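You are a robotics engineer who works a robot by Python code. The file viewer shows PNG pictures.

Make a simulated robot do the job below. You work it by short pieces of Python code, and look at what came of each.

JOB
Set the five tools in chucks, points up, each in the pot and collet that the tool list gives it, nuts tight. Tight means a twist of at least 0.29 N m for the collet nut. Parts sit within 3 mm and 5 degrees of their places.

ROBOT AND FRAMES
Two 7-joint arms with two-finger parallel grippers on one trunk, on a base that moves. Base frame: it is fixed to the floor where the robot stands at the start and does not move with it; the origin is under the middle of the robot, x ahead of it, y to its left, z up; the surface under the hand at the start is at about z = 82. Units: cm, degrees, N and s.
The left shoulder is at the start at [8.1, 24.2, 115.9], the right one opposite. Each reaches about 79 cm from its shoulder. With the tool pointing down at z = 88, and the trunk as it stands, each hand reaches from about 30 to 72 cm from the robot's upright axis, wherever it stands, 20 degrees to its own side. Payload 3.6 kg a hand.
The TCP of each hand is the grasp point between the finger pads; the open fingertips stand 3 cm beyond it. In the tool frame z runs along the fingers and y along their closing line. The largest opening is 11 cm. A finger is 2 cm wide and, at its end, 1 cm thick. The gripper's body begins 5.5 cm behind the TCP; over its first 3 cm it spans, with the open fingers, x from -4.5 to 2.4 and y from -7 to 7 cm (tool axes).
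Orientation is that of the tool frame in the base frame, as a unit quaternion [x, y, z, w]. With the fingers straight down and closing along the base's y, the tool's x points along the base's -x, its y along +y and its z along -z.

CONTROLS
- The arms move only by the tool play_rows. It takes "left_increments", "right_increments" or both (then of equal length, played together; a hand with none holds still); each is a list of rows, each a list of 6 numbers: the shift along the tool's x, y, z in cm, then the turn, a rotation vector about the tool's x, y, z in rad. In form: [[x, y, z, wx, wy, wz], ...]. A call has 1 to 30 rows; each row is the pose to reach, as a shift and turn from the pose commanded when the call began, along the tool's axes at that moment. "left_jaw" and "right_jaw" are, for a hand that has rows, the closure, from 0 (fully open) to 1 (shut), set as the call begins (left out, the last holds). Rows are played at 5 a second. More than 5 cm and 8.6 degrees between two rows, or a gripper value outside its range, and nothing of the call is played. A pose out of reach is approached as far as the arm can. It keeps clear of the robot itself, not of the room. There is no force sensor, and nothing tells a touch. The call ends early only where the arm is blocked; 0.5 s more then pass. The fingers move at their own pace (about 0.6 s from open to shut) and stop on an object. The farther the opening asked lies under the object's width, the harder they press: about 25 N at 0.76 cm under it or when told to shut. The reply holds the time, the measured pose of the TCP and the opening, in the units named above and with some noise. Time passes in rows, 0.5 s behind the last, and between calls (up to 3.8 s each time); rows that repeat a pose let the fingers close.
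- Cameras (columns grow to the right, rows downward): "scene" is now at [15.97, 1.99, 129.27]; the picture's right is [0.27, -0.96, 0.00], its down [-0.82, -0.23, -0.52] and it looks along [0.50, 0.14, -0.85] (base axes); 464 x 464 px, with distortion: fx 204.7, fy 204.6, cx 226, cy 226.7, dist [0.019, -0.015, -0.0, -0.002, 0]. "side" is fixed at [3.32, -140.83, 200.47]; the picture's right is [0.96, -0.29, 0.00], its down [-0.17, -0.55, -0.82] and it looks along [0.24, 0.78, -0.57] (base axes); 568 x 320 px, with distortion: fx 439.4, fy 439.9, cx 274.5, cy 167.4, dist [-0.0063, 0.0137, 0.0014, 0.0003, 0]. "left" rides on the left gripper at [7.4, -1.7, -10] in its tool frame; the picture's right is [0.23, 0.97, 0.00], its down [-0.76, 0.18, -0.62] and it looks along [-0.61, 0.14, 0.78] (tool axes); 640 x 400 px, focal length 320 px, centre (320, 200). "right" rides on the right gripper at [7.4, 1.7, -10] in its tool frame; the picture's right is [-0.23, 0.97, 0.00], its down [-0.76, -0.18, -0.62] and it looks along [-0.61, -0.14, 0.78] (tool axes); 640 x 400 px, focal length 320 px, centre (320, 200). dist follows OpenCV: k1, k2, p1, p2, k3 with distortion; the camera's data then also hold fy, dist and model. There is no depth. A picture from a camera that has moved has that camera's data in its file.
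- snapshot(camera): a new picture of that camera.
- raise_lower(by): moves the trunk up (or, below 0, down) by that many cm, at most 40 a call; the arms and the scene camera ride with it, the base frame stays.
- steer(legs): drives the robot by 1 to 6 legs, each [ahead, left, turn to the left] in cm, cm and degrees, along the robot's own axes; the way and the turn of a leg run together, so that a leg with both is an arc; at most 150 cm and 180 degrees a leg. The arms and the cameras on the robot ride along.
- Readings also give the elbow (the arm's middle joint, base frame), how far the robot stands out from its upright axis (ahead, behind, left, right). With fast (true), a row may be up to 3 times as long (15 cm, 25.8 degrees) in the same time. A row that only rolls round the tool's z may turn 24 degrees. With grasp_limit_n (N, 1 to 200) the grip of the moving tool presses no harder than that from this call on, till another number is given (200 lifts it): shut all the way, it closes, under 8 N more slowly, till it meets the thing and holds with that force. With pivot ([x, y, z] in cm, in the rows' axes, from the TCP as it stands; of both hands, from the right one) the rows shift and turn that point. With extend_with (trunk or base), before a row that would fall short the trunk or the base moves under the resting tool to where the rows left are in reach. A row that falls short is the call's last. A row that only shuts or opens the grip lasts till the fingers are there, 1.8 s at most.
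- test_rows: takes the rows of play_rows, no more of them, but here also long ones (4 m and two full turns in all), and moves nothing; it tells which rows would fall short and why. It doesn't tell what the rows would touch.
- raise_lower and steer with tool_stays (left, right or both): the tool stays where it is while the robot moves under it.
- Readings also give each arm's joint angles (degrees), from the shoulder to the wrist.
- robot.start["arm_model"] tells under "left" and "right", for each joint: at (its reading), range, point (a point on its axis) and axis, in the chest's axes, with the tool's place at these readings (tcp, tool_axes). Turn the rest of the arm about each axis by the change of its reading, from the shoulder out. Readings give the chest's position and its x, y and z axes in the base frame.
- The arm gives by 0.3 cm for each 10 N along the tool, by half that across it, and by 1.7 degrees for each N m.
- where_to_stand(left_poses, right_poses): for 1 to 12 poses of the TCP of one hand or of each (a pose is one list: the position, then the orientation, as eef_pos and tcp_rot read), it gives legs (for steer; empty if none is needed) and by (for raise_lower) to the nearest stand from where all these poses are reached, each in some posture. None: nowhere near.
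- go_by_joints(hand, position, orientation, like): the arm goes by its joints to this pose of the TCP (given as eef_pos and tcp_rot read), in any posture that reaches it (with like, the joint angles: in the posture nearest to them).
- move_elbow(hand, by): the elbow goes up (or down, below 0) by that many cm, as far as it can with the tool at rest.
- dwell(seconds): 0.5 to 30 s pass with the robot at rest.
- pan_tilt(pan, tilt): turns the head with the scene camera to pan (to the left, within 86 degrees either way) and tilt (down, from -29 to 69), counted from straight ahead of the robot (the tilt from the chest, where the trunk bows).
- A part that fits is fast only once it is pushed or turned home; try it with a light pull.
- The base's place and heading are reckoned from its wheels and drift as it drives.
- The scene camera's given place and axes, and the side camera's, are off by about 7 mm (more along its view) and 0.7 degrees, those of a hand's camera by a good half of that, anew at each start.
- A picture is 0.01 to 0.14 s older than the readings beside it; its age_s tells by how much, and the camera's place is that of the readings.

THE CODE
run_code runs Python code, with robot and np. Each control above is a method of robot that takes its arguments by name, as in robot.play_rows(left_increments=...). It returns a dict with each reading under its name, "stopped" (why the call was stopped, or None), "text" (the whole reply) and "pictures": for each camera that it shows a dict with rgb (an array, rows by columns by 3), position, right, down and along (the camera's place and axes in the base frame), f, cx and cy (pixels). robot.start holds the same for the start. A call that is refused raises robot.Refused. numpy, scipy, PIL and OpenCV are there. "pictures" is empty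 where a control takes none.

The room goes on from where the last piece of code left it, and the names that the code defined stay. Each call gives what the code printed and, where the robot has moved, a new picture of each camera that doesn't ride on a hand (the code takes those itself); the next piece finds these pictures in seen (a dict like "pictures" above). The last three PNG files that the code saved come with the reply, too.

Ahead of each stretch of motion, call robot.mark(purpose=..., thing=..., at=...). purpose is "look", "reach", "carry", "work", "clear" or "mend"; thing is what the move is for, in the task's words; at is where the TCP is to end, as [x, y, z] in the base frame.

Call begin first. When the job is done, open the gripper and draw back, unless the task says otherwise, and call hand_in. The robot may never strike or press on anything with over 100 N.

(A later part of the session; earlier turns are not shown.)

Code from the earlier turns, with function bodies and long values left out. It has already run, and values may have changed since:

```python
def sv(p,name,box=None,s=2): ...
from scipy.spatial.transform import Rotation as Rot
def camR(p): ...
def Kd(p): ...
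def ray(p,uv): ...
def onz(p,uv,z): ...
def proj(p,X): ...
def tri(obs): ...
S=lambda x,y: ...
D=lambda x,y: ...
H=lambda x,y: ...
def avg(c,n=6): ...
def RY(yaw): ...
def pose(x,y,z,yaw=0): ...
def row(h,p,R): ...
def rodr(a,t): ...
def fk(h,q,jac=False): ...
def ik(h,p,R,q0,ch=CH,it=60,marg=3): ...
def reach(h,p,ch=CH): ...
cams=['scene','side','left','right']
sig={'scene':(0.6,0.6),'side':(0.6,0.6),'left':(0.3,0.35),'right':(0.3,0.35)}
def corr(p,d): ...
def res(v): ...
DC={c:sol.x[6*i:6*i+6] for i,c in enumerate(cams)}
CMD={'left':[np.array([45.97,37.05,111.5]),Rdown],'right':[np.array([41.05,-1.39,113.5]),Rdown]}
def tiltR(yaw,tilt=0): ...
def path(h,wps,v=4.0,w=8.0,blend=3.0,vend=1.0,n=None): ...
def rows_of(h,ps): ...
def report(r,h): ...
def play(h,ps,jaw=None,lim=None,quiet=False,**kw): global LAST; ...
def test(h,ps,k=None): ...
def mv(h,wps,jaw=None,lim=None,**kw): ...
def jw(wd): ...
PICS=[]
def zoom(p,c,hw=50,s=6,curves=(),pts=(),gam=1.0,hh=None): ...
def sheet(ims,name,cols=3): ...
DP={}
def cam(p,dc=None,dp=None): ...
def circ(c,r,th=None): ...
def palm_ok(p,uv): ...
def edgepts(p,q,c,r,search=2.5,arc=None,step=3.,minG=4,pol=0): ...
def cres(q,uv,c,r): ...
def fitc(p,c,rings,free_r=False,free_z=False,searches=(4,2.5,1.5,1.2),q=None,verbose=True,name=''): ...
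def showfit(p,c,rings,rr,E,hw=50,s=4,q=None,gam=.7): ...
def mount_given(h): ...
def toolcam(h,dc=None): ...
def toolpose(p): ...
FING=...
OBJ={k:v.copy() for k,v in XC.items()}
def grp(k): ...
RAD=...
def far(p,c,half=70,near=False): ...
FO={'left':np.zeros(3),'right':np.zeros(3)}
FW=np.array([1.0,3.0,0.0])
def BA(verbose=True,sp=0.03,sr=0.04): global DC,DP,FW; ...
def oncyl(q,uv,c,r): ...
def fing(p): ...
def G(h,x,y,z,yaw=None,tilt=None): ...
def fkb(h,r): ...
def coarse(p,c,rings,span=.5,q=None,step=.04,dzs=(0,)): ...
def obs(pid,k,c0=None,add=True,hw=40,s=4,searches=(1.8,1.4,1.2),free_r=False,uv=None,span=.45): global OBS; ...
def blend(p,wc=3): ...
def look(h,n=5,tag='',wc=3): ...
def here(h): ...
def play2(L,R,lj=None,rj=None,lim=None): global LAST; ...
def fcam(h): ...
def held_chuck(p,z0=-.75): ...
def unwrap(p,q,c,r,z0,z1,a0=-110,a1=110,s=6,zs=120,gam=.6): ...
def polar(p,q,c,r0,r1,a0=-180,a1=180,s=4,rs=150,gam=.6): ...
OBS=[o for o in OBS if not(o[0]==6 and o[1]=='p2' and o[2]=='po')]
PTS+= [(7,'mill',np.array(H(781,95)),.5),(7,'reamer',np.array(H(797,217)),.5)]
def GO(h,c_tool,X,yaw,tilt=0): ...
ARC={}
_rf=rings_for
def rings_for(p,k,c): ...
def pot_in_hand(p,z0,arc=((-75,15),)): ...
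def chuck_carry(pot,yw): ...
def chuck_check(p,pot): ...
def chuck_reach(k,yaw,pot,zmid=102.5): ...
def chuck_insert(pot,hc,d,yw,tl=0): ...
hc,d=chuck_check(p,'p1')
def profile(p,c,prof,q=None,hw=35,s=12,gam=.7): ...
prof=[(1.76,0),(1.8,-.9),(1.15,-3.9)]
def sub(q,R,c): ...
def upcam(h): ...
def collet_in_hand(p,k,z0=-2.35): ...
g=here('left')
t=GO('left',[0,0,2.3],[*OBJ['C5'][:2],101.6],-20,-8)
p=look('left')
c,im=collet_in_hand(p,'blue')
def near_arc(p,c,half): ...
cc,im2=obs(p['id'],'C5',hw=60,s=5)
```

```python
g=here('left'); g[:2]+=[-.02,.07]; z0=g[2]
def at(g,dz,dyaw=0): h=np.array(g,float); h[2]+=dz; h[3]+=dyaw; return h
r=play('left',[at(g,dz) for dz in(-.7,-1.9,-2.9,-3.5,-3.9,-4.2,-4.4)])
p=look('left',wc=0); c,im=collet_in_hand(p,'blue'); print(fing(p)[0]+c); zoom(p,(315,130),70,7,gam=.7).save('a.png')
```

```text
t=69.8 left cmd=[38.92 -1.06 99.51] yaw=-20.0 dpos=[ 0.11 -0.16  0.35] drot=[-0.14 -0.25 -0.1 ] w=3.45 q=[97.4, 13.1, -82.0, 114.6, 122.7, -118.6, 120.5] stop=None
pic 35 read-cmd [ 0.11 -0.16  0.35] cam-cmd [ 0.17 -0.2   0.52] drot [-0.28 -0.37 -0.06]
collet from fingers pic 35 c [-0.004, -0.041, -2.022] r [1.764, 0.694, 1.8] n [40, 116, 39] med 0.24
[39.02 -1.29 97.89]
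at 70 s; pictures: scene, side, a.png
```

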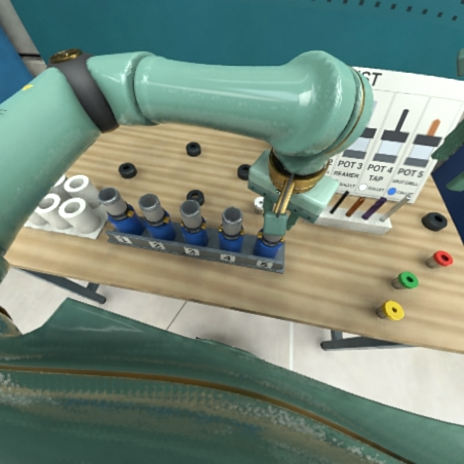

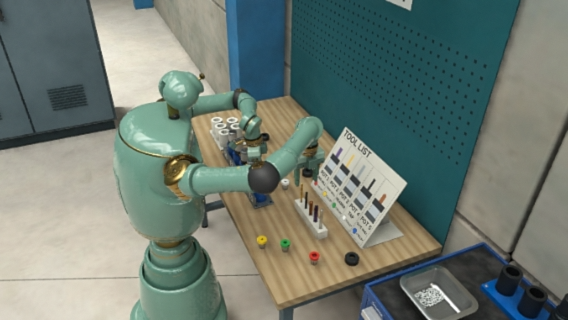

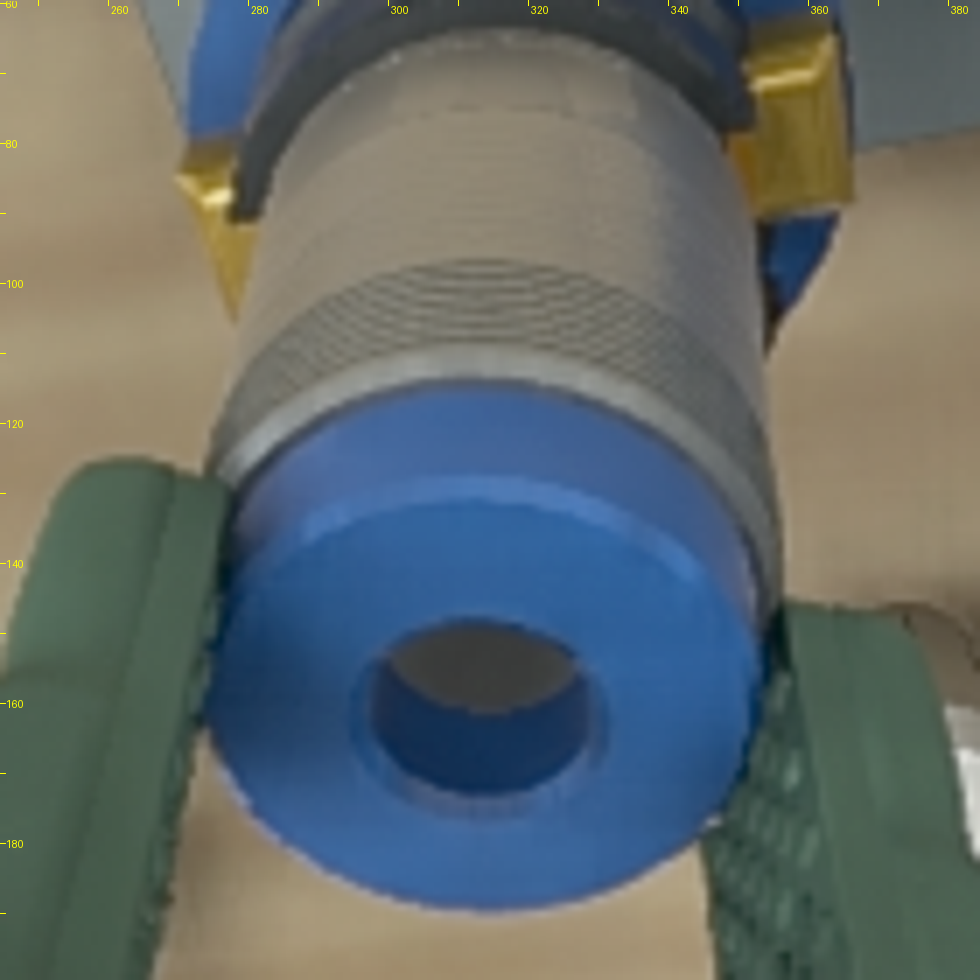

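```python
g=here('left'); robot.mark(purpose='clear',thing='blue collet',at=[50,32,104])
ps=[at(g,.25),at(g,.5)]
CM=(CMD['left'][0].copy(),); CMD['left'][0]=ps[-1][:3].copy()
rest=path('left',[(g[0],g[1],105),(50,32,104,-20,0)],blend=4); CMD['left'][0]=CM[0]
print(test('left',ps+rest)); r=play('left',ps+rest,jaw=jw(7.5))
p=look('left'); sv(p,'a.png',s=1.5)
g=GO('right',[0,0,2.35],OBJ['white'],-70)
robot.mark(purpose='reach',thing='white collet',at=list(g[:3]))
r=mv('right',[(g[0],g[1]-1,102,-70),(g[0],g[1],93)],blend=5,jaw=jw(6.5))
p=look('right'); sv(p,'b.png'); cc,im=obs(p['id'],'white',hw=50,s=6); im.save('c.png')
```

```text
every row is in reach
t=72.9 left cmd=[ 50.  32. 104.] yaw=-20.0 dpos=[0.12 0.22 0.  ] drot=[-0.07  0.25 -0.15] w=7.45 q=[93.2, 56.0, -68.0, 99.2, 140.4, -136.2, 73.5] stop=None
pic 36 read-cmd [0.12 0.22 0.  ] cam-cmd [ 0.2  -0.08 -0.1 ] drot [-0.2   0.2  -0.03]
t=75.3 right cmd=[51.67  2.65 93.  ] yaw=-70.0 dpos=[-0.04 -0.06 -0.15] drot=[ 0.07  0.09 -0.05] w=6.53 q=[105.2, 2.8, -105.5, 74.6, -107.6, 91.7, -67.2] stop=None
pic 37 read-cmd [-0.04 -0.06 -0.15] cam-cmd [-0.22 -0.1   0.05] drot [ 0.03  0.2  -0.12]
white pic 37 c [51.758, 2.573, 85.931] r [1.764, 0.546] n [16, 67] med 0.61
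at 75 s; pictures: scene, side, a.png, b.png, c.png
```

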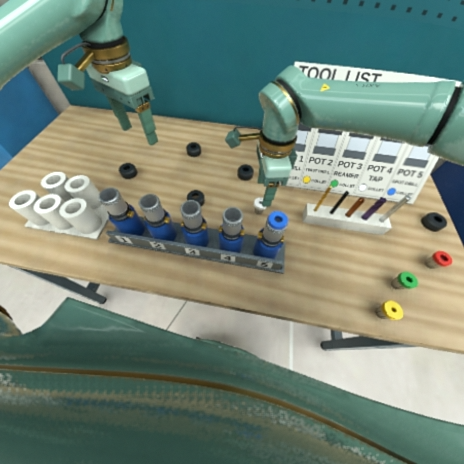

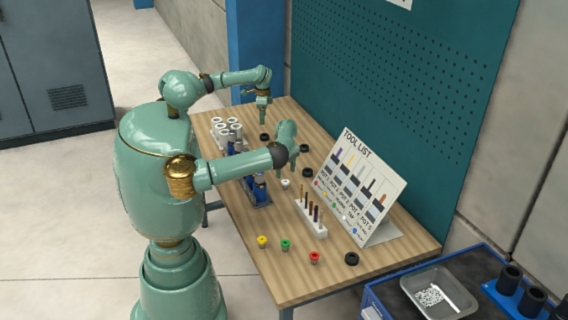

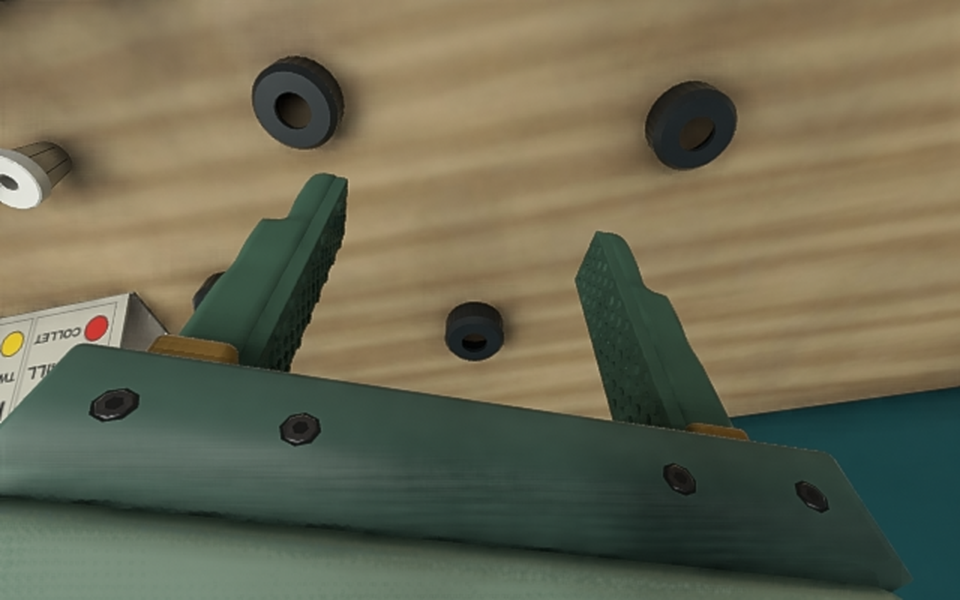

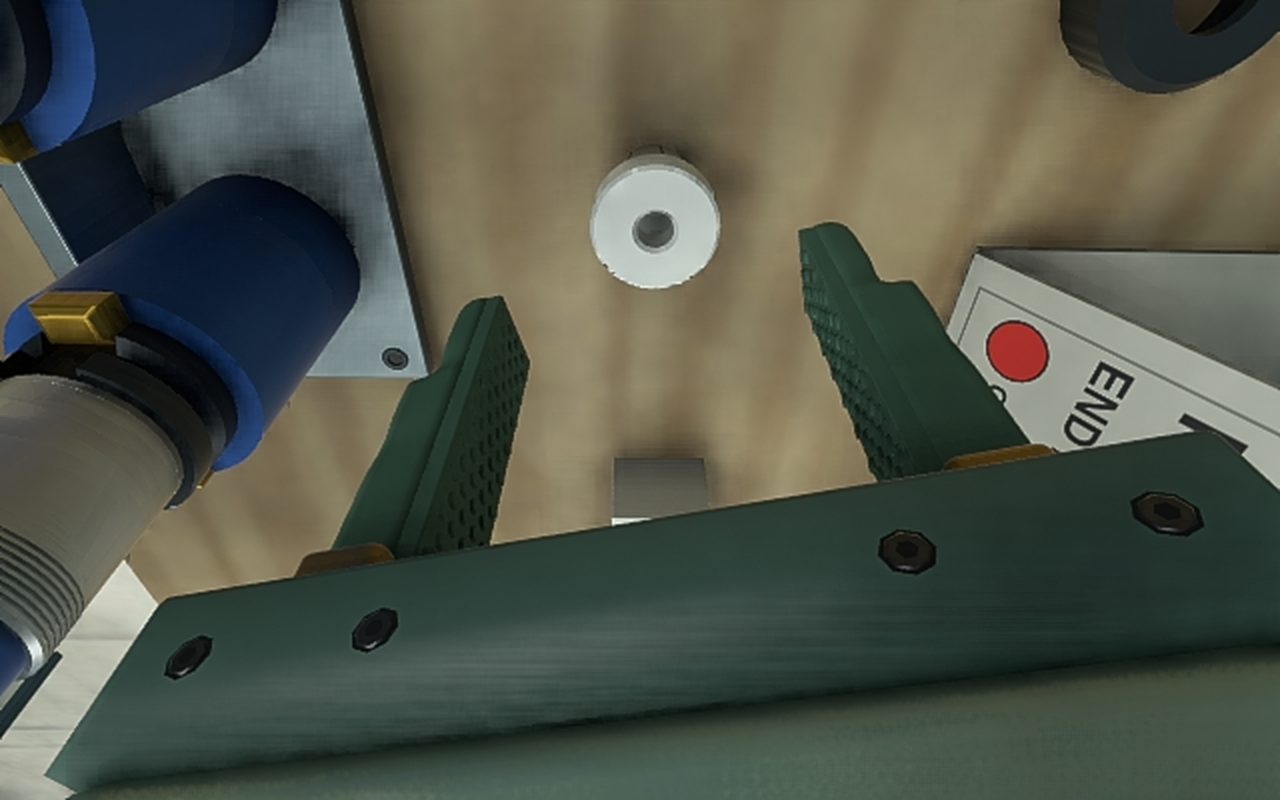

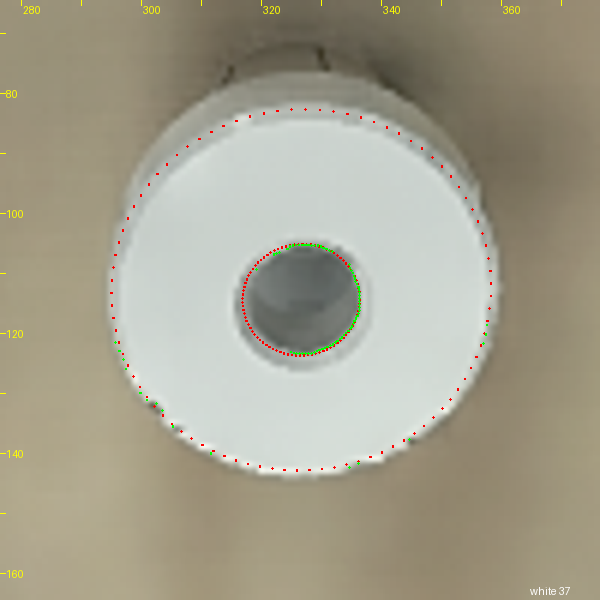

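```python
DZ={'kB':-.1,'kC':-.95}
BORE={'blue':.65,'white':.5,'green':.62,'red':.8,'yellow':.45}
RAD.update(kB=1.8,kC=1.8)
for k,b in BORE.items(): RAD['kD'+k]=b+.12; RAD['kE'+k]=b; DZ['kE'+k]=-.12
def collet_rings(a,k):
    N=lambda h:[(a-h,a+h)]; F=lambda h:[(a+180-h,a+180+h)]
    nm=['kB','kC','kD'+k,'kE'+k]
    return nm,[(RAD[n],DZ.get(n,0),ar) for n,ar in zip(nm,[[(a+80,a+135),(a+225,a+280)],N(60),N(45),F(70)])]
def azi(q,c): d=q['position']-np.array(c); return np.degrees(np.arctan2(d[1],d[0]))
def rings_for(p,k,c):
    if k in BORE: nm,rg=collet_rings(azi(cam(p),c),k)
    elif k[0]=='K': nm,rg=collet_rings(azi(cam(p),c),k[1:])
    else: nm,rg=_rf(p,k,c)
    if (p['id'],k) in ARC: rg=[(g[0],g[1],a) for g,a in zip(rg,ARC[p['id'],k])]
    return nm,rg
_grp=grp
def grp(k): return 'colletpot' if k[0]=='K' else _grp(k)
import re
src=open('/dev/null').read()
def BA(verbose=True,sp=0.05,sr=0.08):
    global DC,DP,FW
    from scipy.sparse import lil_matrix
    from scipy.optimize._numdiff import approx_derivative,group_columns
    ok=sorted({o[1] for o in OBS}|{o[1] for o in PTS}); gs=sorted({grp(k) for k in ok}); rs=sorted({o[2] for o in OBS})
    pids=sorted({o[0] for o in OBS}|{o[0] for o in PTS}); hp=[i for i in pids if PICS[i]['cam'] in('left','right')]
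    sts=sorted({PICS[i]['stand'] for i in pids}-{0})
    idx={};v0=[]
    def add(n,val): idx[n]=np.arange(len(v0),len(v0)+len(val)); v0.extend(val)
    for c in cams: add(('dc',c),DC[c])
    for k in ok: add(('xy',k),OBJ[k][:2])
    for g in gs: add(('z',g),[np.mean([OBJ[k][2] for k in ok if grp(k)==g])])
    for r in rs: add(('r',r),[RAD[r],DZ.get(r,0)])
    for i in hp: add(('dp',i),DP.get(i,np.zeros(6)))
    for h in FO: add(('fo',h),FO[h])
    for s in sts: add(('st',s),ST[s])
    add('fw',FW); blocks=[]
    def C(v,i):
        s=PICS[i]['stand']; return cam(PICS[i],v[idx['dc',PICS[i]['cam']]],v[idx['dp',i]] if i in hp else np.zeros(6),v[idx['st',s]] if s else None)
    def X(v,k): return np.r_[v[idx['xy',k]],v[idx['z',grp(k)]]]
    def dep(i,k): return [idx['dc',PICS[i]['cam']],idx['xy',k],idx['z',grp(k)]]+([idx['dp',i]] if i in hp else [])+([idx['st',PICS[i]['stand']]] if PICS[i]['stand'] else [])
    for i,k,r,e in OBS: blocks.append((lambda v,Cs,i=i,k=k,r=r,e=e: cres(Cs[i],e,X(v,k)+[0,0,v[idx['r',r]][1]],v[idx['r',r]][0])/((.25 if r[0] in 'kn' else .12)*np.sqrt(len(e)/3)),dep(i,k)+[idx['r',r]]))
    for i,k,uv,s in PTS: blocks.append((lambda v,Cs,i=i,k=k,uv=uv,s=s:(proj(Cs[i],X(v,k))-uv)/s,dep(i,k)))
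    for i,w,sx,sy,uv in FING:
        h=PICS[i]['cam']
        blocks.append((lambda v,Cs,h=h,w=w,sx=sx,sy=sy,uv=uv:(proj(toolcam(h,v[idx['dc',h]]),v[idx['fo',h]]+[sx*v[idx['fw']][0],sy*(w/2+v[idx['fw']][2]),v[idx['fw']][1]])-uv)/0.35,[idx['dc',h],idx['fo',h],idx['fw']]))
    for c in cams: blocks.append((lambda v,Cs,c=c:v[idx['dc',c]]/np.repeat(sig[c],3),[idx['dc',c]]))
    for i in hp: blocks.append((lambda v,Cs,i=i:v[idx['dp',i]]/np.repeat([sp,sr],3),[idx['dp',i]]))
    for h in FO: blocks.append((lambda v,Cs,h=h:v[idx['fo',h]]/0.12,[idx['fo',h]]))
    for s in sts: blocks.append((lambda v,Cs,s=s:v[idx['st',s]]/[1,1,1.5],[idx['st',s]]))
    for r in rs: blocks.append((lambda v,Cs,r=r,r0=RAD[r]:(v[idx['r',r]]-[r0,DZ0.get(r,0)])/[.3,.08 if r in DZ else 1e-3],[idx['r',r]]))
    blocks.append((lambda v,Cs:(v[idx['fw']]-[1,3,0])/[.1,.05,.05],[idx['fw']]))
    def allr(v):
        Cs={i:C(v,i) for i in pids}; return [b(v,Cs) for b,_ in blocks]
    v0=np.array(v0,float); r0=allr(v0); n=sum(len(r) for r in r0); Sp=lil_matrix((n,len(v0)),dtype=int); a=0
    for r,(b,d) in zip(r0,blocks):
        Sp[a:a+len(r),np.concatenate(d)]=1; a+=len(r)
    Sp=Sp.tocsr(); gr=group_columns(Sp); F=lambda v:np.concatenate(allr(v)); v=v0
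    for it in range(4):
        r=F(v); J=approx_derivative(F,v,method='2-point',abs_step=1e-5,f0=r,sparsity=(Sp,gr)).toarray(); w=1/np.sqrt(1+(r/2)**2)
        Hs=J.T@(J*w[:,None]); dv=-np.linalg.solve(Hs+1e-6*np.eye(len(v)),J.T@(r*w)); v=v+dv
        if np.abs(dv).max()<5e-3: break
    sd=np.sqrt(np.diag(np.linalg.inv(Hs+1e-6*np.eye(len(v)))))
    for c in cams: DC[c]=v[idx['dc',c]]
    for k in ok: OBJ[k]=X(v,k)
    for r in rs:
        RAD[r]=float(v[idx['r',r]][0])
        if r in DZ: DZ[r]=float(v[idx['r',r]][1])
    for i in hp: DP[i]=v[idx['dp',i]]
    for h in FO: FO[h]=v[idx['fo',h]]
    for s in sts: ST[s]=v[idx['st',s]]
    FW=v[idx['fw']]; rr=allr(v)
    print('cost',np.round((F(v)**2).sum(),1),'n',n,'fing rms',np.round(np.sqrt(np.mean(np.concatenate(rr[len(OBS)+len(PTS):len(OBS)+len(PTS)+len(FING)])**2))*.35,2))
    bad=sorted([(round(float((r**2).sum()),1),)+o[:3] for r,o in zip(rr,OBS)],reverse=True)[:5]
    if verbose:
        for h in FO: print(h,'dc',DC[h],'+-',sd[idx['dc',h]],'fo',FO[h],'+-',sd[idx['fo',h]],'cam in finger frame',toolcam(h)['position']-FO[h])
        print('fw',FW,{r:(round(RAD[r],3),round(DZ.get(r,0),2)) for r in rs}); print({g:round(float(v[idx['z',g]][0]),2) for g in gs}); print('worst',bad)
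        print('dp max',np.abs([DP[i] for i in hp]).max(0),ST)
    return {k:sd[idx['xy',k]] for k in ok},{i:DP[i] for i in hp}
DZ0=dict(DZ); ST={}
_cam=cam
def cam(p,dc=None,dp=None,st=None):
    q=_cam(p,dc,dp); s=p.get('stand',0)
    if s and p['cam']!='side':
        st=ST[s] if st is None else st; Rz=Rot.from_euler('z',st[2],degrees=True).as_matrix(); o=np.array([37.5,16,0])
        q['position']=Rz@(q['position']-o)+o+[st[0],st[1],0]
        for k in('right','down','along'): q[k]=Rz@q[k]
    return q
redo=sorted({(o[0],o[1]) for o in OBS if o[1] in BORE}|{(33,'blue')})
OBS=[o for o in OBS if o[1] not in BORE]
ims=[obs(i,k,hw=45,s=4,span=.25,searches=(1.4,1.2,1.0),free_r=(i in(33,37)))[1] for i,k in redo]
sheet(ims[-8:],'a.png',4)
sheet([zoom(PICS[37],(250,165),30,8,gam=.7),zoom(PICS[37],(405,130),30,8,gam=.7),zoom(PICS[7],(255,165),30,8,gam=.7)],'b.png')
sd,dp=BA()
```

```text
blue pic 2 c [68.379, 39.143, 85.931] r [1.8, 1.8, 0.77, 0.65] n [38, 40, 30, 47] med 0.14
green pic 3 c [40.201, -32.581, 85.931] r [1.8, 1.8, 0.74, 0.62] n [38, 29, 30, 30] med 0.2
red pic 3 c [48.136, -41.528, 85.931] r [1.8, 1.8, 0.92, 0.8] n [38, 40, 30, 26] med 0.15
white pic 3 c [51.799, 2.683, 85.931] r [1.8, 1.8, 0.62, 0.5] n [38, 40, 30, 47] med 0.12
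yellow pic 3 c [32.435, -28.473, 85.931] r [1.8, 1.8, 0.57, 0.45] n [19, 0, 29, 35] med 0.33
blue pic 4 c [68.392, 39.119, 85.931] r [1.8, 1.8, 0.77, 0.65] n [38, 40, 30, 47] med 0.15
blue pic 6 c [68.382, 39.121, 85.931] r [1.8, 1.8, 0.77, 0.65] n [38, 40, 30, 46] med 0.17
green pic 7 c [40.146, -32.567, 85.931] r [1.8, 1.8, 0.74, 0.62] n [38, 34, 30, 9] med 0.36
red pic 7 c [48.091, -41.52, 85.931] r [1.8, 1.8, 0.92, 0.8] n [37, 41, 31, 28] med 0.22
yellow pic 7 c [32.429, -28.428, 85.931] r [1.8, 1.8, 0.57, 0.45] n [26, 10, 30, 42] med 0.41
green pic 10 c [40.204, -32.546, 85.931] r [1.8, 1.8, 0.74, 0.62] n [38, 37, 30, 30] med 0.23
yellow pic 10 c [32.49, -28.378, 85.931] r [1.8, 1.8, 0.57, 0.45] n [15, 33, 13, 16] med 0.2
blue pic 17 c [68.396, 39.102, 85.931] r [1.8, 1.8, 0.77, 0.65] n [38, 40, 30, 43] med 0.17
blue pic 33 c [68.444, 39.183, 85.931] r [1.809, 1.836, 0.838, 0.729] n [38, 39, 29, 47] med 0.11
white pic 37 c [51.789, 2.539, 85.931] r [1.824, 1.829, 0.571, 0.532] n [32, 41, 26, 47] med 0.08
cost 854.2 n 4897 fing rms 0.22
left dc [ 0.19 -0.07 -0.02 -0.09  0.32  0.12] +- [0.03 0.07 0.08 0.04 0.04 0.04] fo [ 0.03 -0.03 -0.03] +- [0.04 0.03 0.08] cam in finger frame [ 7.48 -1.5  -9.95]
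right dc [-0.35  0.11  0.26  0.08  0.18  0.47] +- [0.05 0.08 0.09 0.11 0.1  0.06] fo [0.05 0.03 0.02] +- [0.05 0.05 0.08] cam in finger frame [ 7.19  1.27 -9.88]
fw [0.95 3.   0.06] {'ci': (1.623, 0), 'co': (1.896, 0), 'kB': (1.789, -0.12), 'kC': (1.789, -0.99), 'kDblue': (0.821, 0), 'kDgreen': (0.699, 0), 'kDred': (0.897, 0), 'kDwhite': (0.566, 0), 'kDyellow': (0.566, 0), 'kEblue': (0.727, -0.15), 'kEgreen': (0.706, -0.2), 'kEred': (0.837, -0.13), 'kEwhite': (0.519, -0.11), 'kEyellow': (0.45, -0.1), 'nh': (1.066, 0), 'pi': (1.73, 0), 'po': (2.888, 0)}
{'block': 85.49, 'cardBL': 82.29, 'chuckpot': 96.69, 'chuckrack': 96.73, 'collet': 86.11, 'drill': 94.69, 'mill': 93.08, 'nut': 84.41, 'plate': 82.97, 'pot': 90.17, 'reamer': 94.65, 'spot': 92.12, 'tap': 93.52}
worst [(26.8, 2, 'c5', 'co'), (19.9, 2, 'c4', 'co'), (16.9, 4, 'c1', 'co'), (14.9, 16, 'C5', 'co'), (13.8, 32, 'C1', 'ci')]
dp max [0.06 0.07 0.07 0.11 0.08 0.05] {}
at 75 s; pictures: a.png, b.png
```

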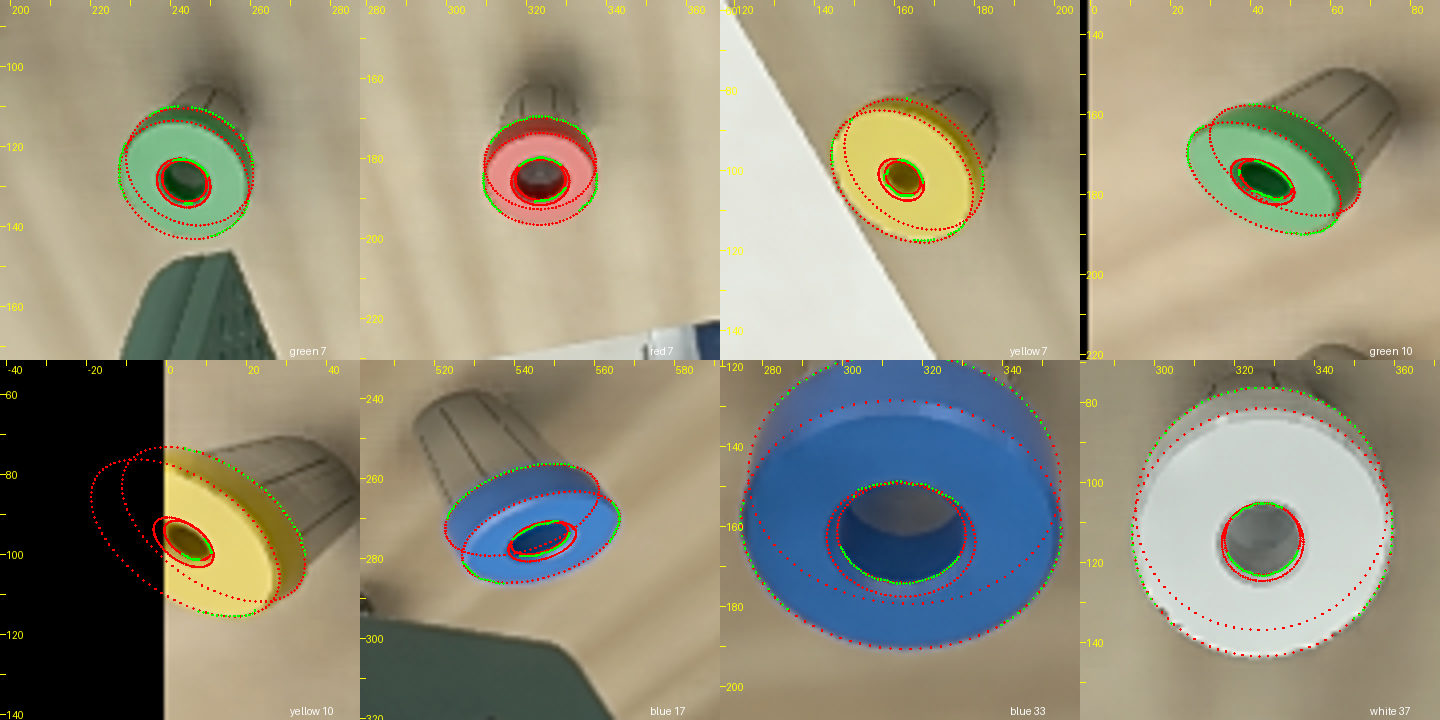

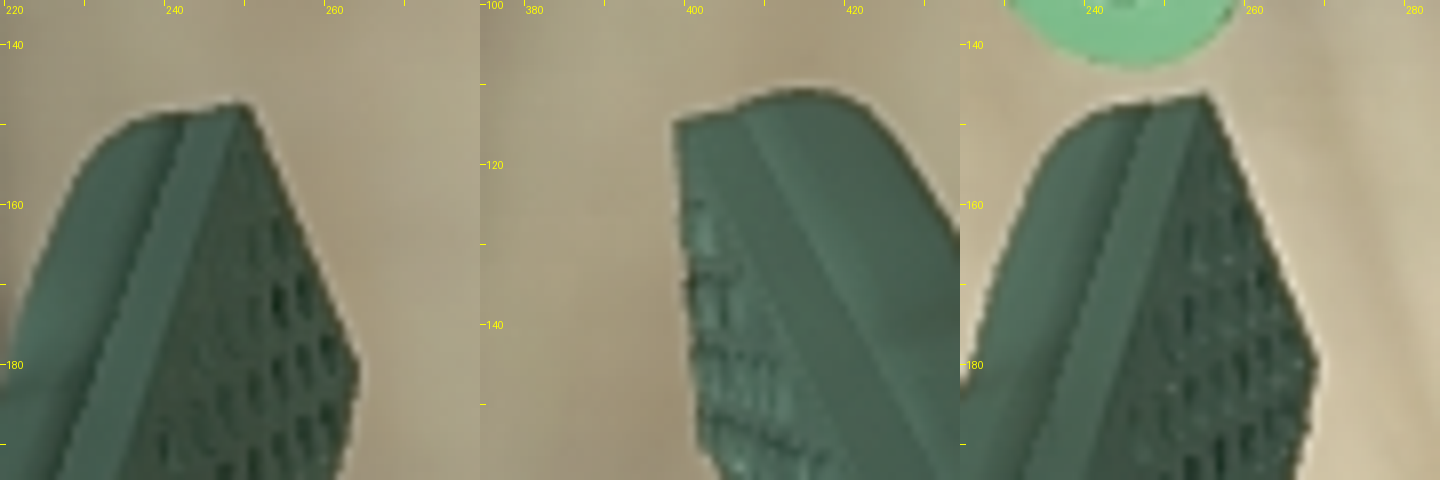

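```python
FING+=[(37,6.53,1,-1,(250.3,147.2)),(37,6.53,-1,-1,(264.5,180.5)),(37,6.53,1,1,(398.7,114.5)),(7,6.04,1,-1,(255.3,146.0)),(7,6.04,-1,-1,(269.3,179.5))]
sd,dp=BA(False); print(OBJ['white'],fing(PICS[37])[0],FO)
def collet_in_hand(p,k,z0=2.35,free_z=False):
    q=upcam(p['cam']); c0=CMD[p['cam']][1].apply([0,0,z0]); nm,rg=collet_rings(azi(q,c0),k)
    c=coarse(p,c0,rg,.35,q=q); c,rr,E=fitc(p,c,rg,free_z=free_z,q=q,searches=(1.6,1.3,1.1),name='collet from fingers')
    return c,showfit(p,c,rg,rr,E,60,5,q=q)
def servo(p):
    """finger position minus commanded position, for this picture"""
    return fing(p)[0]-p['cmd'][0]
def collet_grip(h,k):
    p=PICS[-1]; e=servo(p); X=OBJ[k]+[0,0,2.33]-e
    mv(h,[tuple(X)],v=2.5)
    p=look(h); c,im=collet_in_hand(p,k,2.33); im.save('c.png'); print('collet in tool frame',CMD[h][1].inv().apply(c))
    assert np.abs(c[:2]).max()<.25
    g=here(h); g[:2]+=c[:2]*.8; play(h,[g,g],jaw=1.0)
def collet_above(h,k,C,yaw,via=None):
    g=here(h); t=GO(h,[0,0,2.35],[*OBJ[C][:2],101.7],yaw)
    robot.mark(purpose='carry',thing=f'{k} collet to pot {C[1]}',at=[t[0],t[1],99.9])
    mv(h,(via or [])+[t],blend=4)
    p=look(h); c,im=collet_in_hand(p,k); print(CMD[h][1].inv().apply(c))
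    ARC[p['id'],C]=[near_arc(p,OBJ[C],75),near_arc(p,OBJ[C],70)]
    cc,im2=obs(p['id'],C,hw=60,s=5); sheet([im,im2],'b.png'); sv(p,'a.png',s=1.5); d=cc-fing(p)[0]-c; print('chuck - collet',d); return d
collet_grip('right','white')
g=here('right')
d=collet_above('right','white','C4',-70,[(g[0],g[1],101),(42,6,105)])
```

```text
cost 858.2 n 4907 fing rms 0.21
[51.72  2.7  86.15] [51.64  2.65 92.92] {'left': array([ 0.  , -0.03, -0.01]), 'right': array([0.04, 0.02, 0.02])}
t=76.2 right cmd=[51.75  2.7  88.56] yaw=-70.0 dpos=[ 0.05 -0.01 -0.05] drot=[-0.03  0.16 -0.05] w=6.53 q=[100.4, 1.7, -107.4, 72.3, -109.4, 87.7, -66.0] stop=None
pic 38 read-cmd [ 0.05 -0.01 -0.05] cam-cmd [-0.09 -0.09  0.12] drot [-0.03  0.25 -0.28]
collet from fingers pic 38 c [-0.021, 0.081, -2.33] r [1.79, 1.789, 0.567, 0.519] n [21, 40, 14, 47] med 0.19
collet in tool frame [0.08 0.01 2.33]
t=77.1 right cmd=[51.74  2.76 88.56] yaw=-70.0 dpos=[ 0.07 -0.02  0.14] drot=[-0.03  0.16 -0.05] w=3.53 q=[100.4, 1.6, -107.4, 72.2, -109.4, 87.7, -66.0] stop=None
t=79.0 right cmd=[ 38.24   7.29 104.07] yaw=-70.0 dpos=[-0.2   0.01  0.09] drot=[-0.19  0.13 -0.05] w=3.53 q=[118.7, 0.5, -95.2, 97.1, -102.2, 99.8, -46.0] stop=None
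pic 39 read-cmd [-0.2   0.01  0.09] cam-cmd [-0.18 -0.13  0.26] drot [-0.1   0.19 -0.31]
collet from fingers pic 39 c [-0.017, 0.074, -2.35] r [1.79, 1.789, 0.567, 0.519] n [11, 40, 30, 47] med 0.18
[0.08 0.01 2.35]
C4 pic 39 c [38.326, 7.282, 96.73] r [1.896, 1.623] n [43, 34] med 0.14
chuck - collet [ 0.17 -0.1  -5.04]
at 79 s; pictures: scene, side, c.png, b.png, a.png
```

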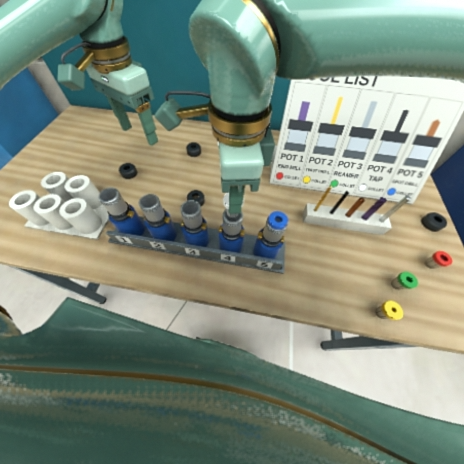

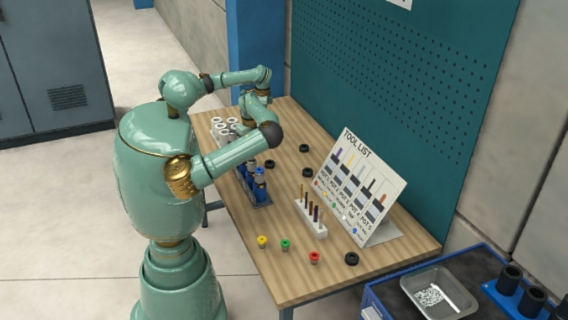

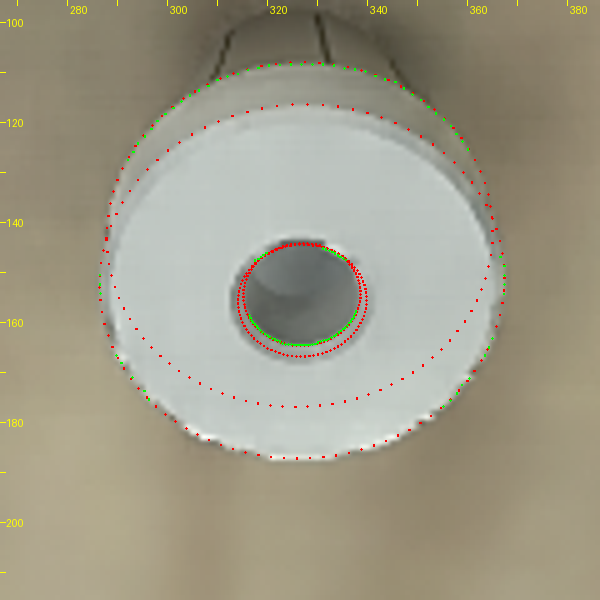

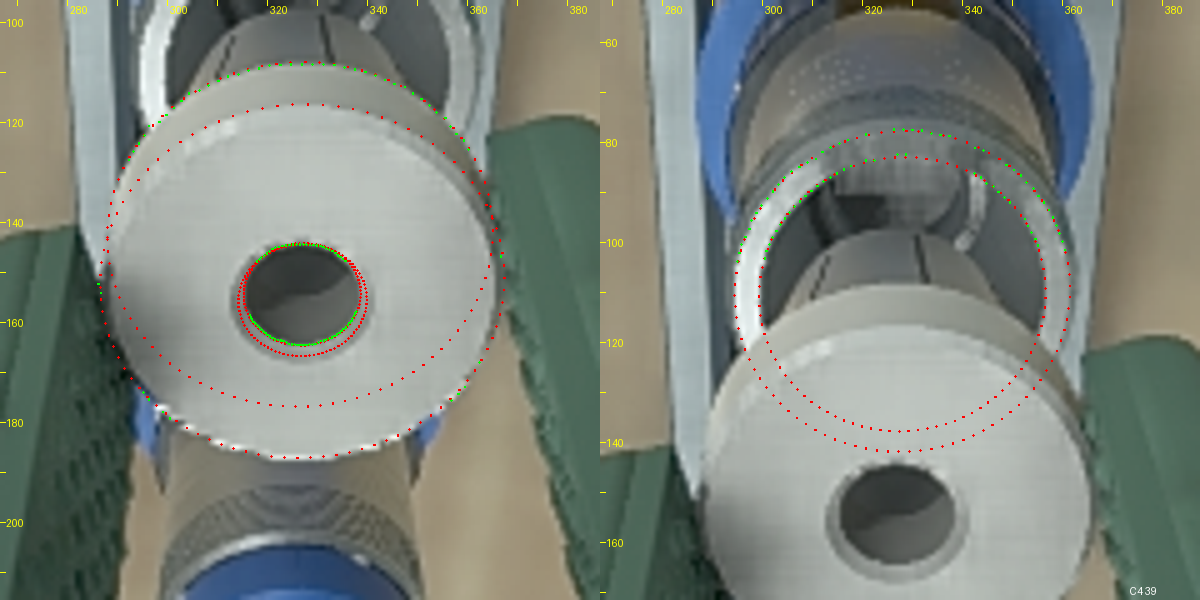

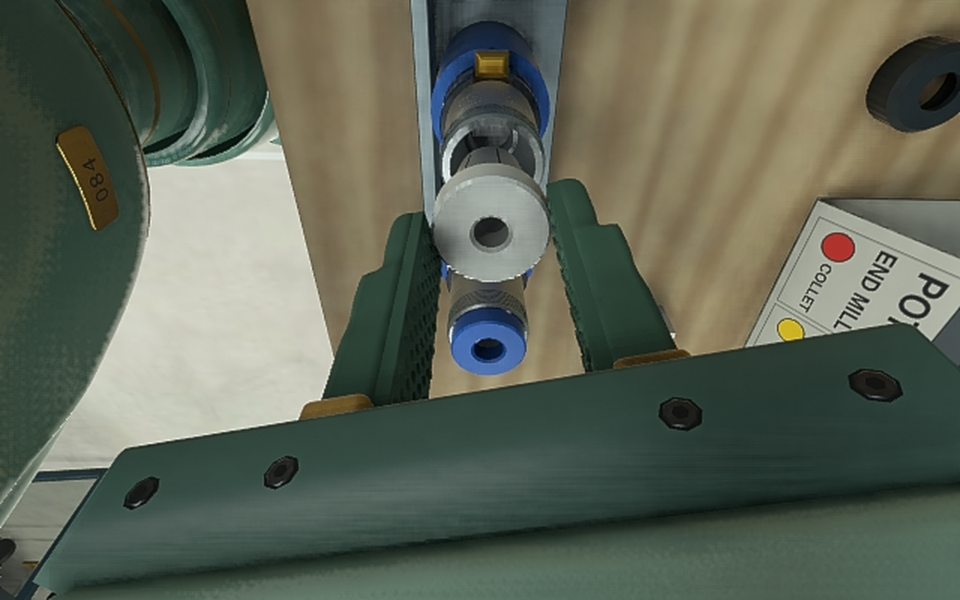

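```python
def collet_insert(h,k,C,d,w=5.5):
    g=here(h); g[:2]+=d[:2]; zs=d[2]+1.0
    r=play(h,[at(g,dz) for dz in(-.7,-1.9,-2.9,zs+.5,zs+.1,zs-.15,zs-.3)])
    print('seat error',r[h+'_eef_pos'][2]-g[2]-zs)
    p=look(h,wc=0); zoom(p,(320,130),70,5,gam=.7).save('c.png')
    assert abs(fing(p)[0][2]-g[2]-zs)<.3
    robot.mark(purpose='clear',thing=k+' collet',at=list(g[:3]))
    play(h,[at(g,dz) for dz in(zs-.05,zs+.3,zs+2,zs+3.5)],jaw=jw(w))
    p=look(h); OBJ['K'+k]=OBJ[C]+[0,0,1.0]; c,im=obs(p['id'],'K'+k,hw=60,s=5); im.save('b.png'); sv(p,'a.png',s=1.5); return p
p=collet_insert('right','white','C4',d)
OBJ['Kblue']=OBJ['C5']+[0,0,1.0]
obs(39,'Kblue',span=.3); obs(p['id'],'Kblue',span=.3)
sd,dp=BA()
for k in('Kwhite','Kblue','C4','C5','tap','tapb','spot','spotb'): print(k,OBJ[k],sd[k])
```

```text
t=80.6 right cmd=[38.41  7.19 99.73] yaw=-70.0 dpos=[0.03 0.19 0.51] drot=[ 0.26  0.38 -0.05] w=3.53 q=[113.7, 0.4, -97.6, 98.0, -106.1, 96.8, -43.8] stop=None
seat error 0.2111576531118331
pic 40 read-cmd [0.03 0.19 0.51] cam-cmd [-0.3   0.04  0.54] drot [ 0.07  0.39 -0.07]
t=82.0 right cmd=[ 38.41   7.19 103.53] yaw=-70.0 dpos=[0.03 0.04 0.12] drot=[ 0.    0.   -0.05] w=5.52 q=[117.6, 0.6, -95.3, 97.2, -103.5, 99.9, -46.1] stop=None
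pic 41 read-cmd [0.03 0.04 0.12] cam-cmd [-0.13 -0.06  0.26] drot [-0.19  0.12 -0.11]
Kwhite pic 41 c [38.351, 7.296, 97.73] r [1.79, 1.789, 0.567, 0.519] n [25, 39, 30, 47] med 0.21
Kblue pic 39 c [39.211, -1.305, 97.73] r [1.79, 1.789, 0.821, 0.728] n [38, 6, 30, 47] med 0.13
Kblue pic 41 c [39.217, -1.333, 97.73] r [1.79, 1.789, 0.821, 0.728] n [38, 8, 30, 47] med 0.12
cost 888.8 n 5153 fing rms 0.21
left dc [ 0.18 -0.04 -0.06 -0.09  0.32  0.12] +- [0.03 0.06 0.08 0.04 0.04 0.04] fo [-0.   -0.03 -0.02] +- [0.04 0.03 0.08] cam in finger frame [  7.51  -1.5  -10.  ]
right dc [-0.37  0.11  0.23  0.07  0.18  0.47] +- [0.05 0.08 0.08 0.1  0.09 0.05] fo [0.05 0.01 0.02] +- [0.05 0.04 0.08] cam in finger frame [ 7.21  1.28 -9.92]
fw [0.95 3.   0.08] {'ci': (1.623, 0), 'co': (1.896, 0), 'kB': (1.789, -0.12), 'kC': (1.789, -0.98), 'kDblue': (0.818, 0), 'kDgreen': (0.698, 0), 'kDred': (0.896, 0), 'kDwhite': (0.558, 0), 'kDyellow': (0.565, 0), 'kEblue': (0.719, -0.14), 'kEgreen': (0.708, -0.2), 'kEred': (0.839, -0.13), 'kEwhite': (0.515, -0.1), 'kEyellow': (0.449, -0.1), 'nh': (1.066, 0), 'pi': (1.73, 0), 'po': (2.888, 0)}
{'block': 85.54, 'cardBL': 82.34, 'chuckpot': 96.74, 'chuckrack': 96.78, 'collet': 86.16, 'colletpot': 97.77, 'drill': 94.73, 'mill': 93.12, 'nut': 84.45, 'plate': 83.02, 'pot': 90.22, 'reamer': 94.69, 'spot': 92.16, 'tap': 93.56}
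worst [(26.8, 2, 'c5', 'co'), (19.9, 2, 'c4', 'co'), (16.8, 4, 'c1', 'co'), (14.9, 16, 'C5', 'co'), (13.9, 32, 'C1', 'ci')]
dp max [0.06 0.07 0.07 0.12 0.07 0.05] {}
Kwhite [38.31  7.33 97.77] [0.05 0.06]
Kblue [39.17 -1.26 97.77] [0.05 0.07]
C4 [38.29  7.31 96.74] [0.04 0.05]
C5 [39.19 -1.25 96.74] [0.05 0.05]
tap [ 54.25 -15.92  93.56] [0.13 0.1 ]
tapb [ 54.19 -15.89  85.54] [0.1  0.09]
spot [ 54.64 -20.03  92.16] [0.17 0.13]
spotb [ 54.53 -20.16  85.54] [0.15 0.13]
at 82 s; pictures: scene, side, c.png, b.png, a.png
```

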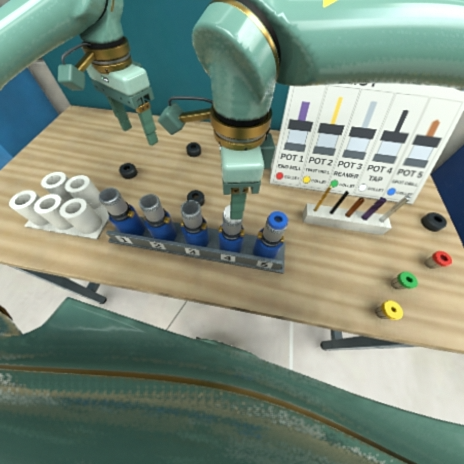

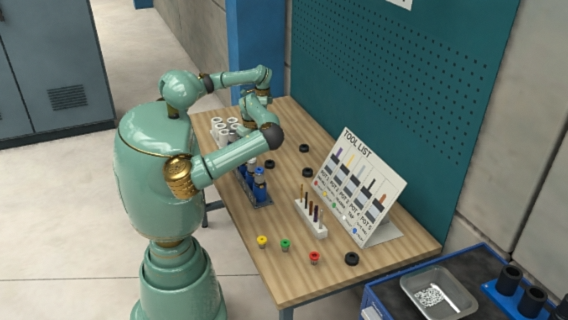

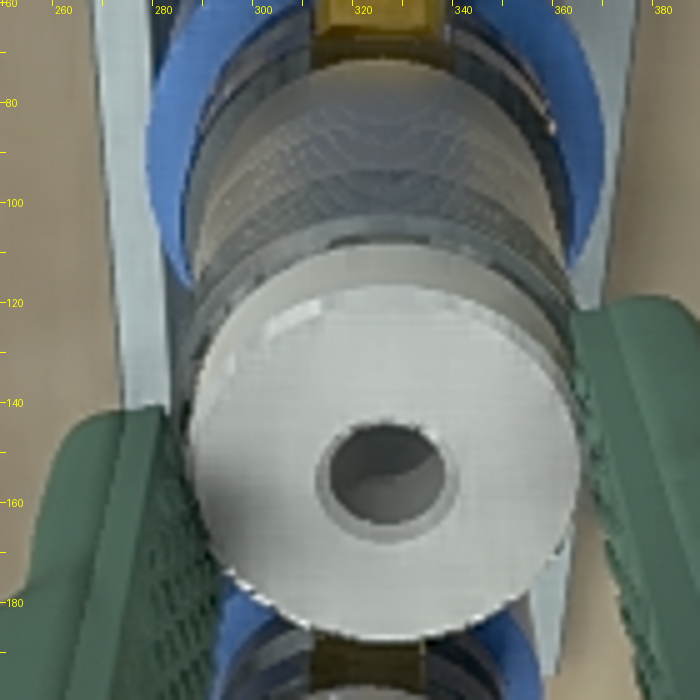

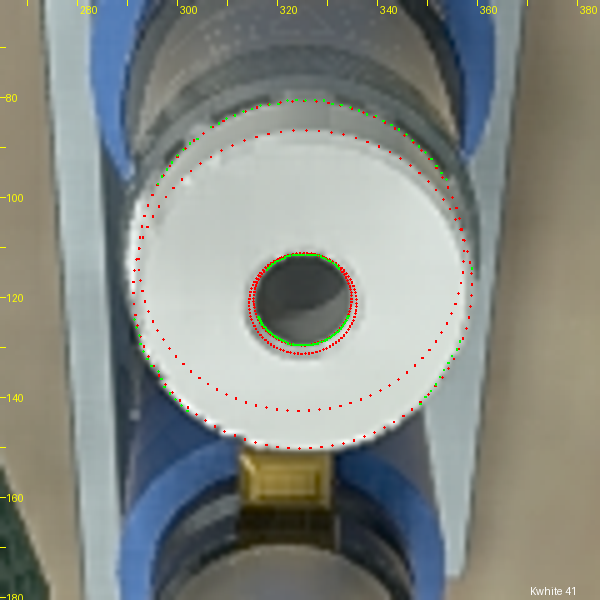

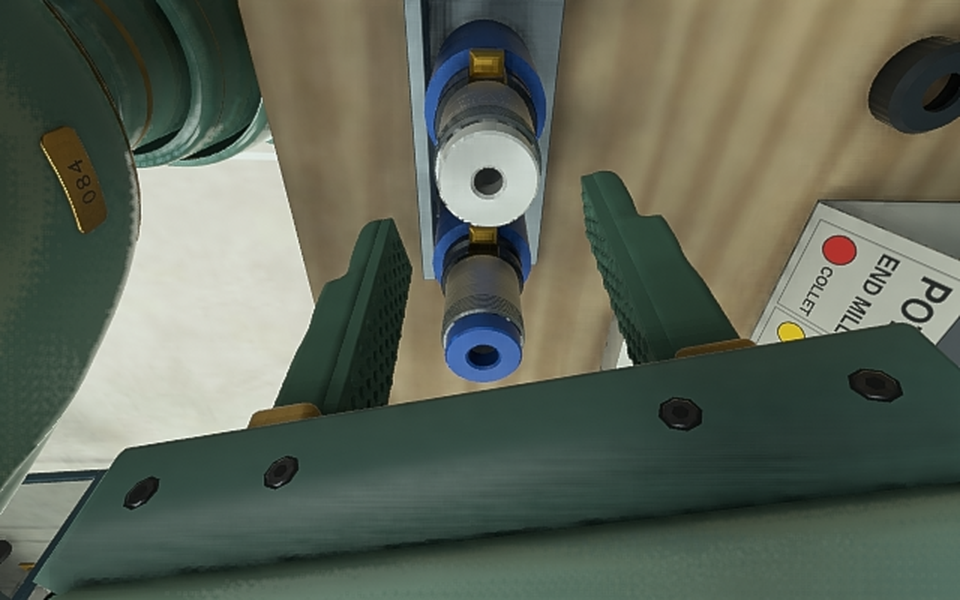

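```python
ps=PICS[8]; print(ps['cam'])
im=zoom(ps,(368,130),100,6,hh=85); im.save('a.png')
p=PICS[20]; q=cam(p); c=OBJ['C4']
im1=zoom(p,proj(q,c),45,8,[proj(q,circ(c+[0,0,-3.1],1.2)),(proj(q,circ(c+[0,0,-5],1.0)),(0,255,0))],gam=.5)
p=PICS[17]; q=cam(p); c=OBJ['c5']
im2=zoom(p,(370,40),45,8,[proj(q,circ(c+[0,0,-3.1],1.2)),(proj(q,circ(c+[0,0,-5],1.0)),(0,255,0))],gam=.5)
sheet([im1,im2],'b.png')
```

```text
scene
at 82 s; pictures: a.png, b.png
```

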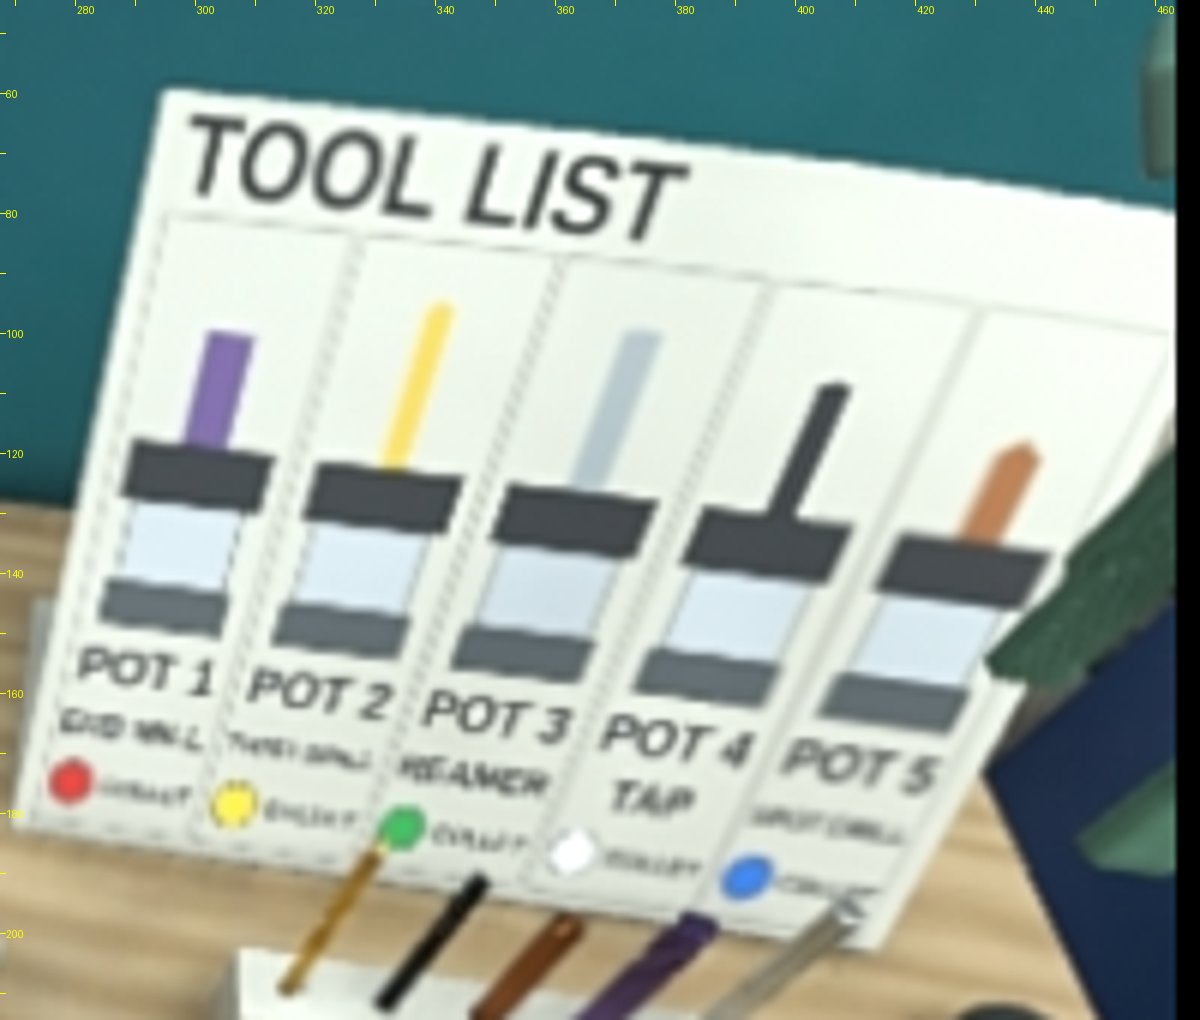

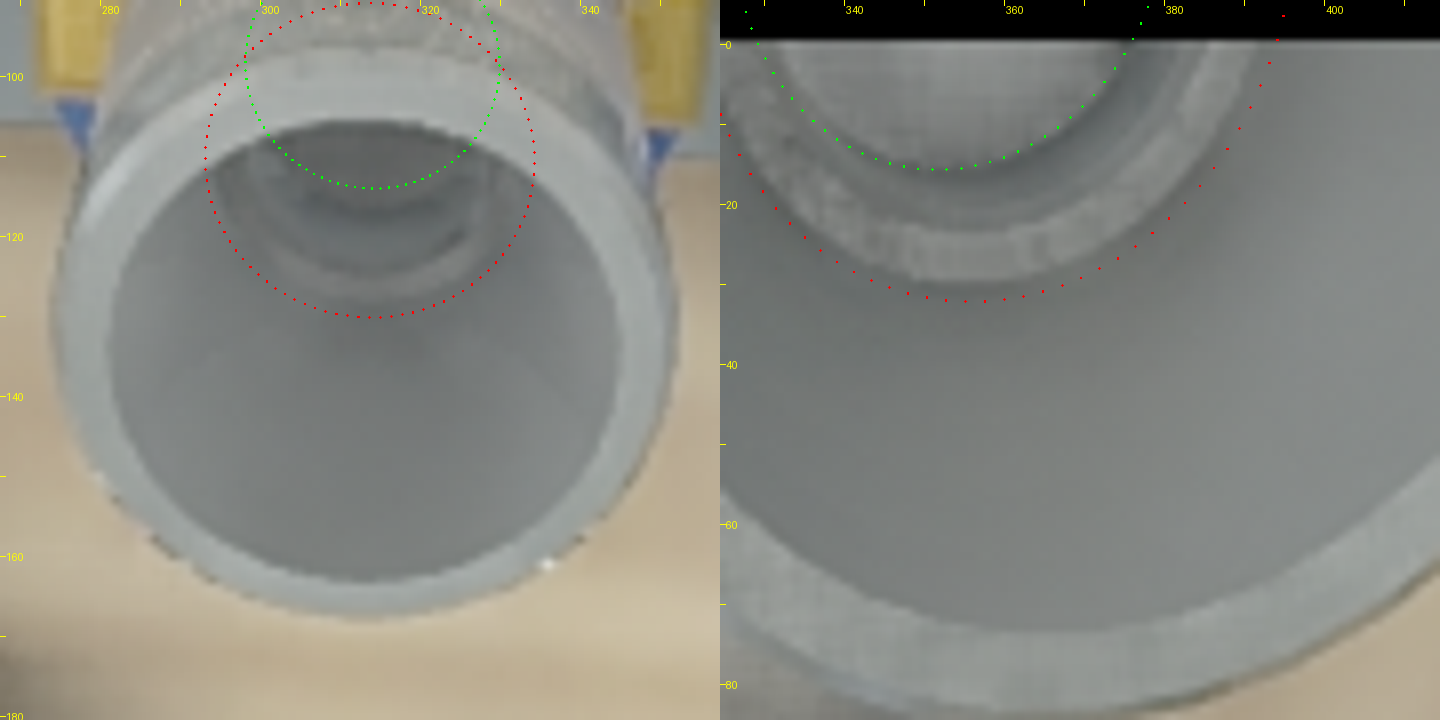

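```python
g=G('right',*OBJ['tap'][:2],98.5,-86)
robot.mark(purpose='reach',thing='tap',at=[g[0],g[1],93.7])
r=mv('right',[(50,-10,103,-82),g],jaw=jw(3.5),blend=5)
p=look('right'); sv(p,'a.png'); q=cam(p)
zoom(p,(340,110),110,6,gam=.6,pts=[proj(q,OBJ[k]) for k in('tap','tapb','spot','spotb','mill','millb','drill','reamer')],hh=100).save('b.png')
```

```text
t=84.2 right cmd=[ 54.25 -15.97  98.52] yaw=-86.0 dpos=[0.06 0.13 0.02] drot=[0.   0.   0.21] w=3.5 q=[114.0, 30.7, -108.0, 89.0, -106.4, 95.7, -67.8] stop=None
pic 42 read-cmd [0.06 0.13 0.02] cam-cmd [-0.11 -0.    0.23] drot [-0.04  0.08  0.14]
at 84 s; pictures: scene, side, a.png, b.png
```

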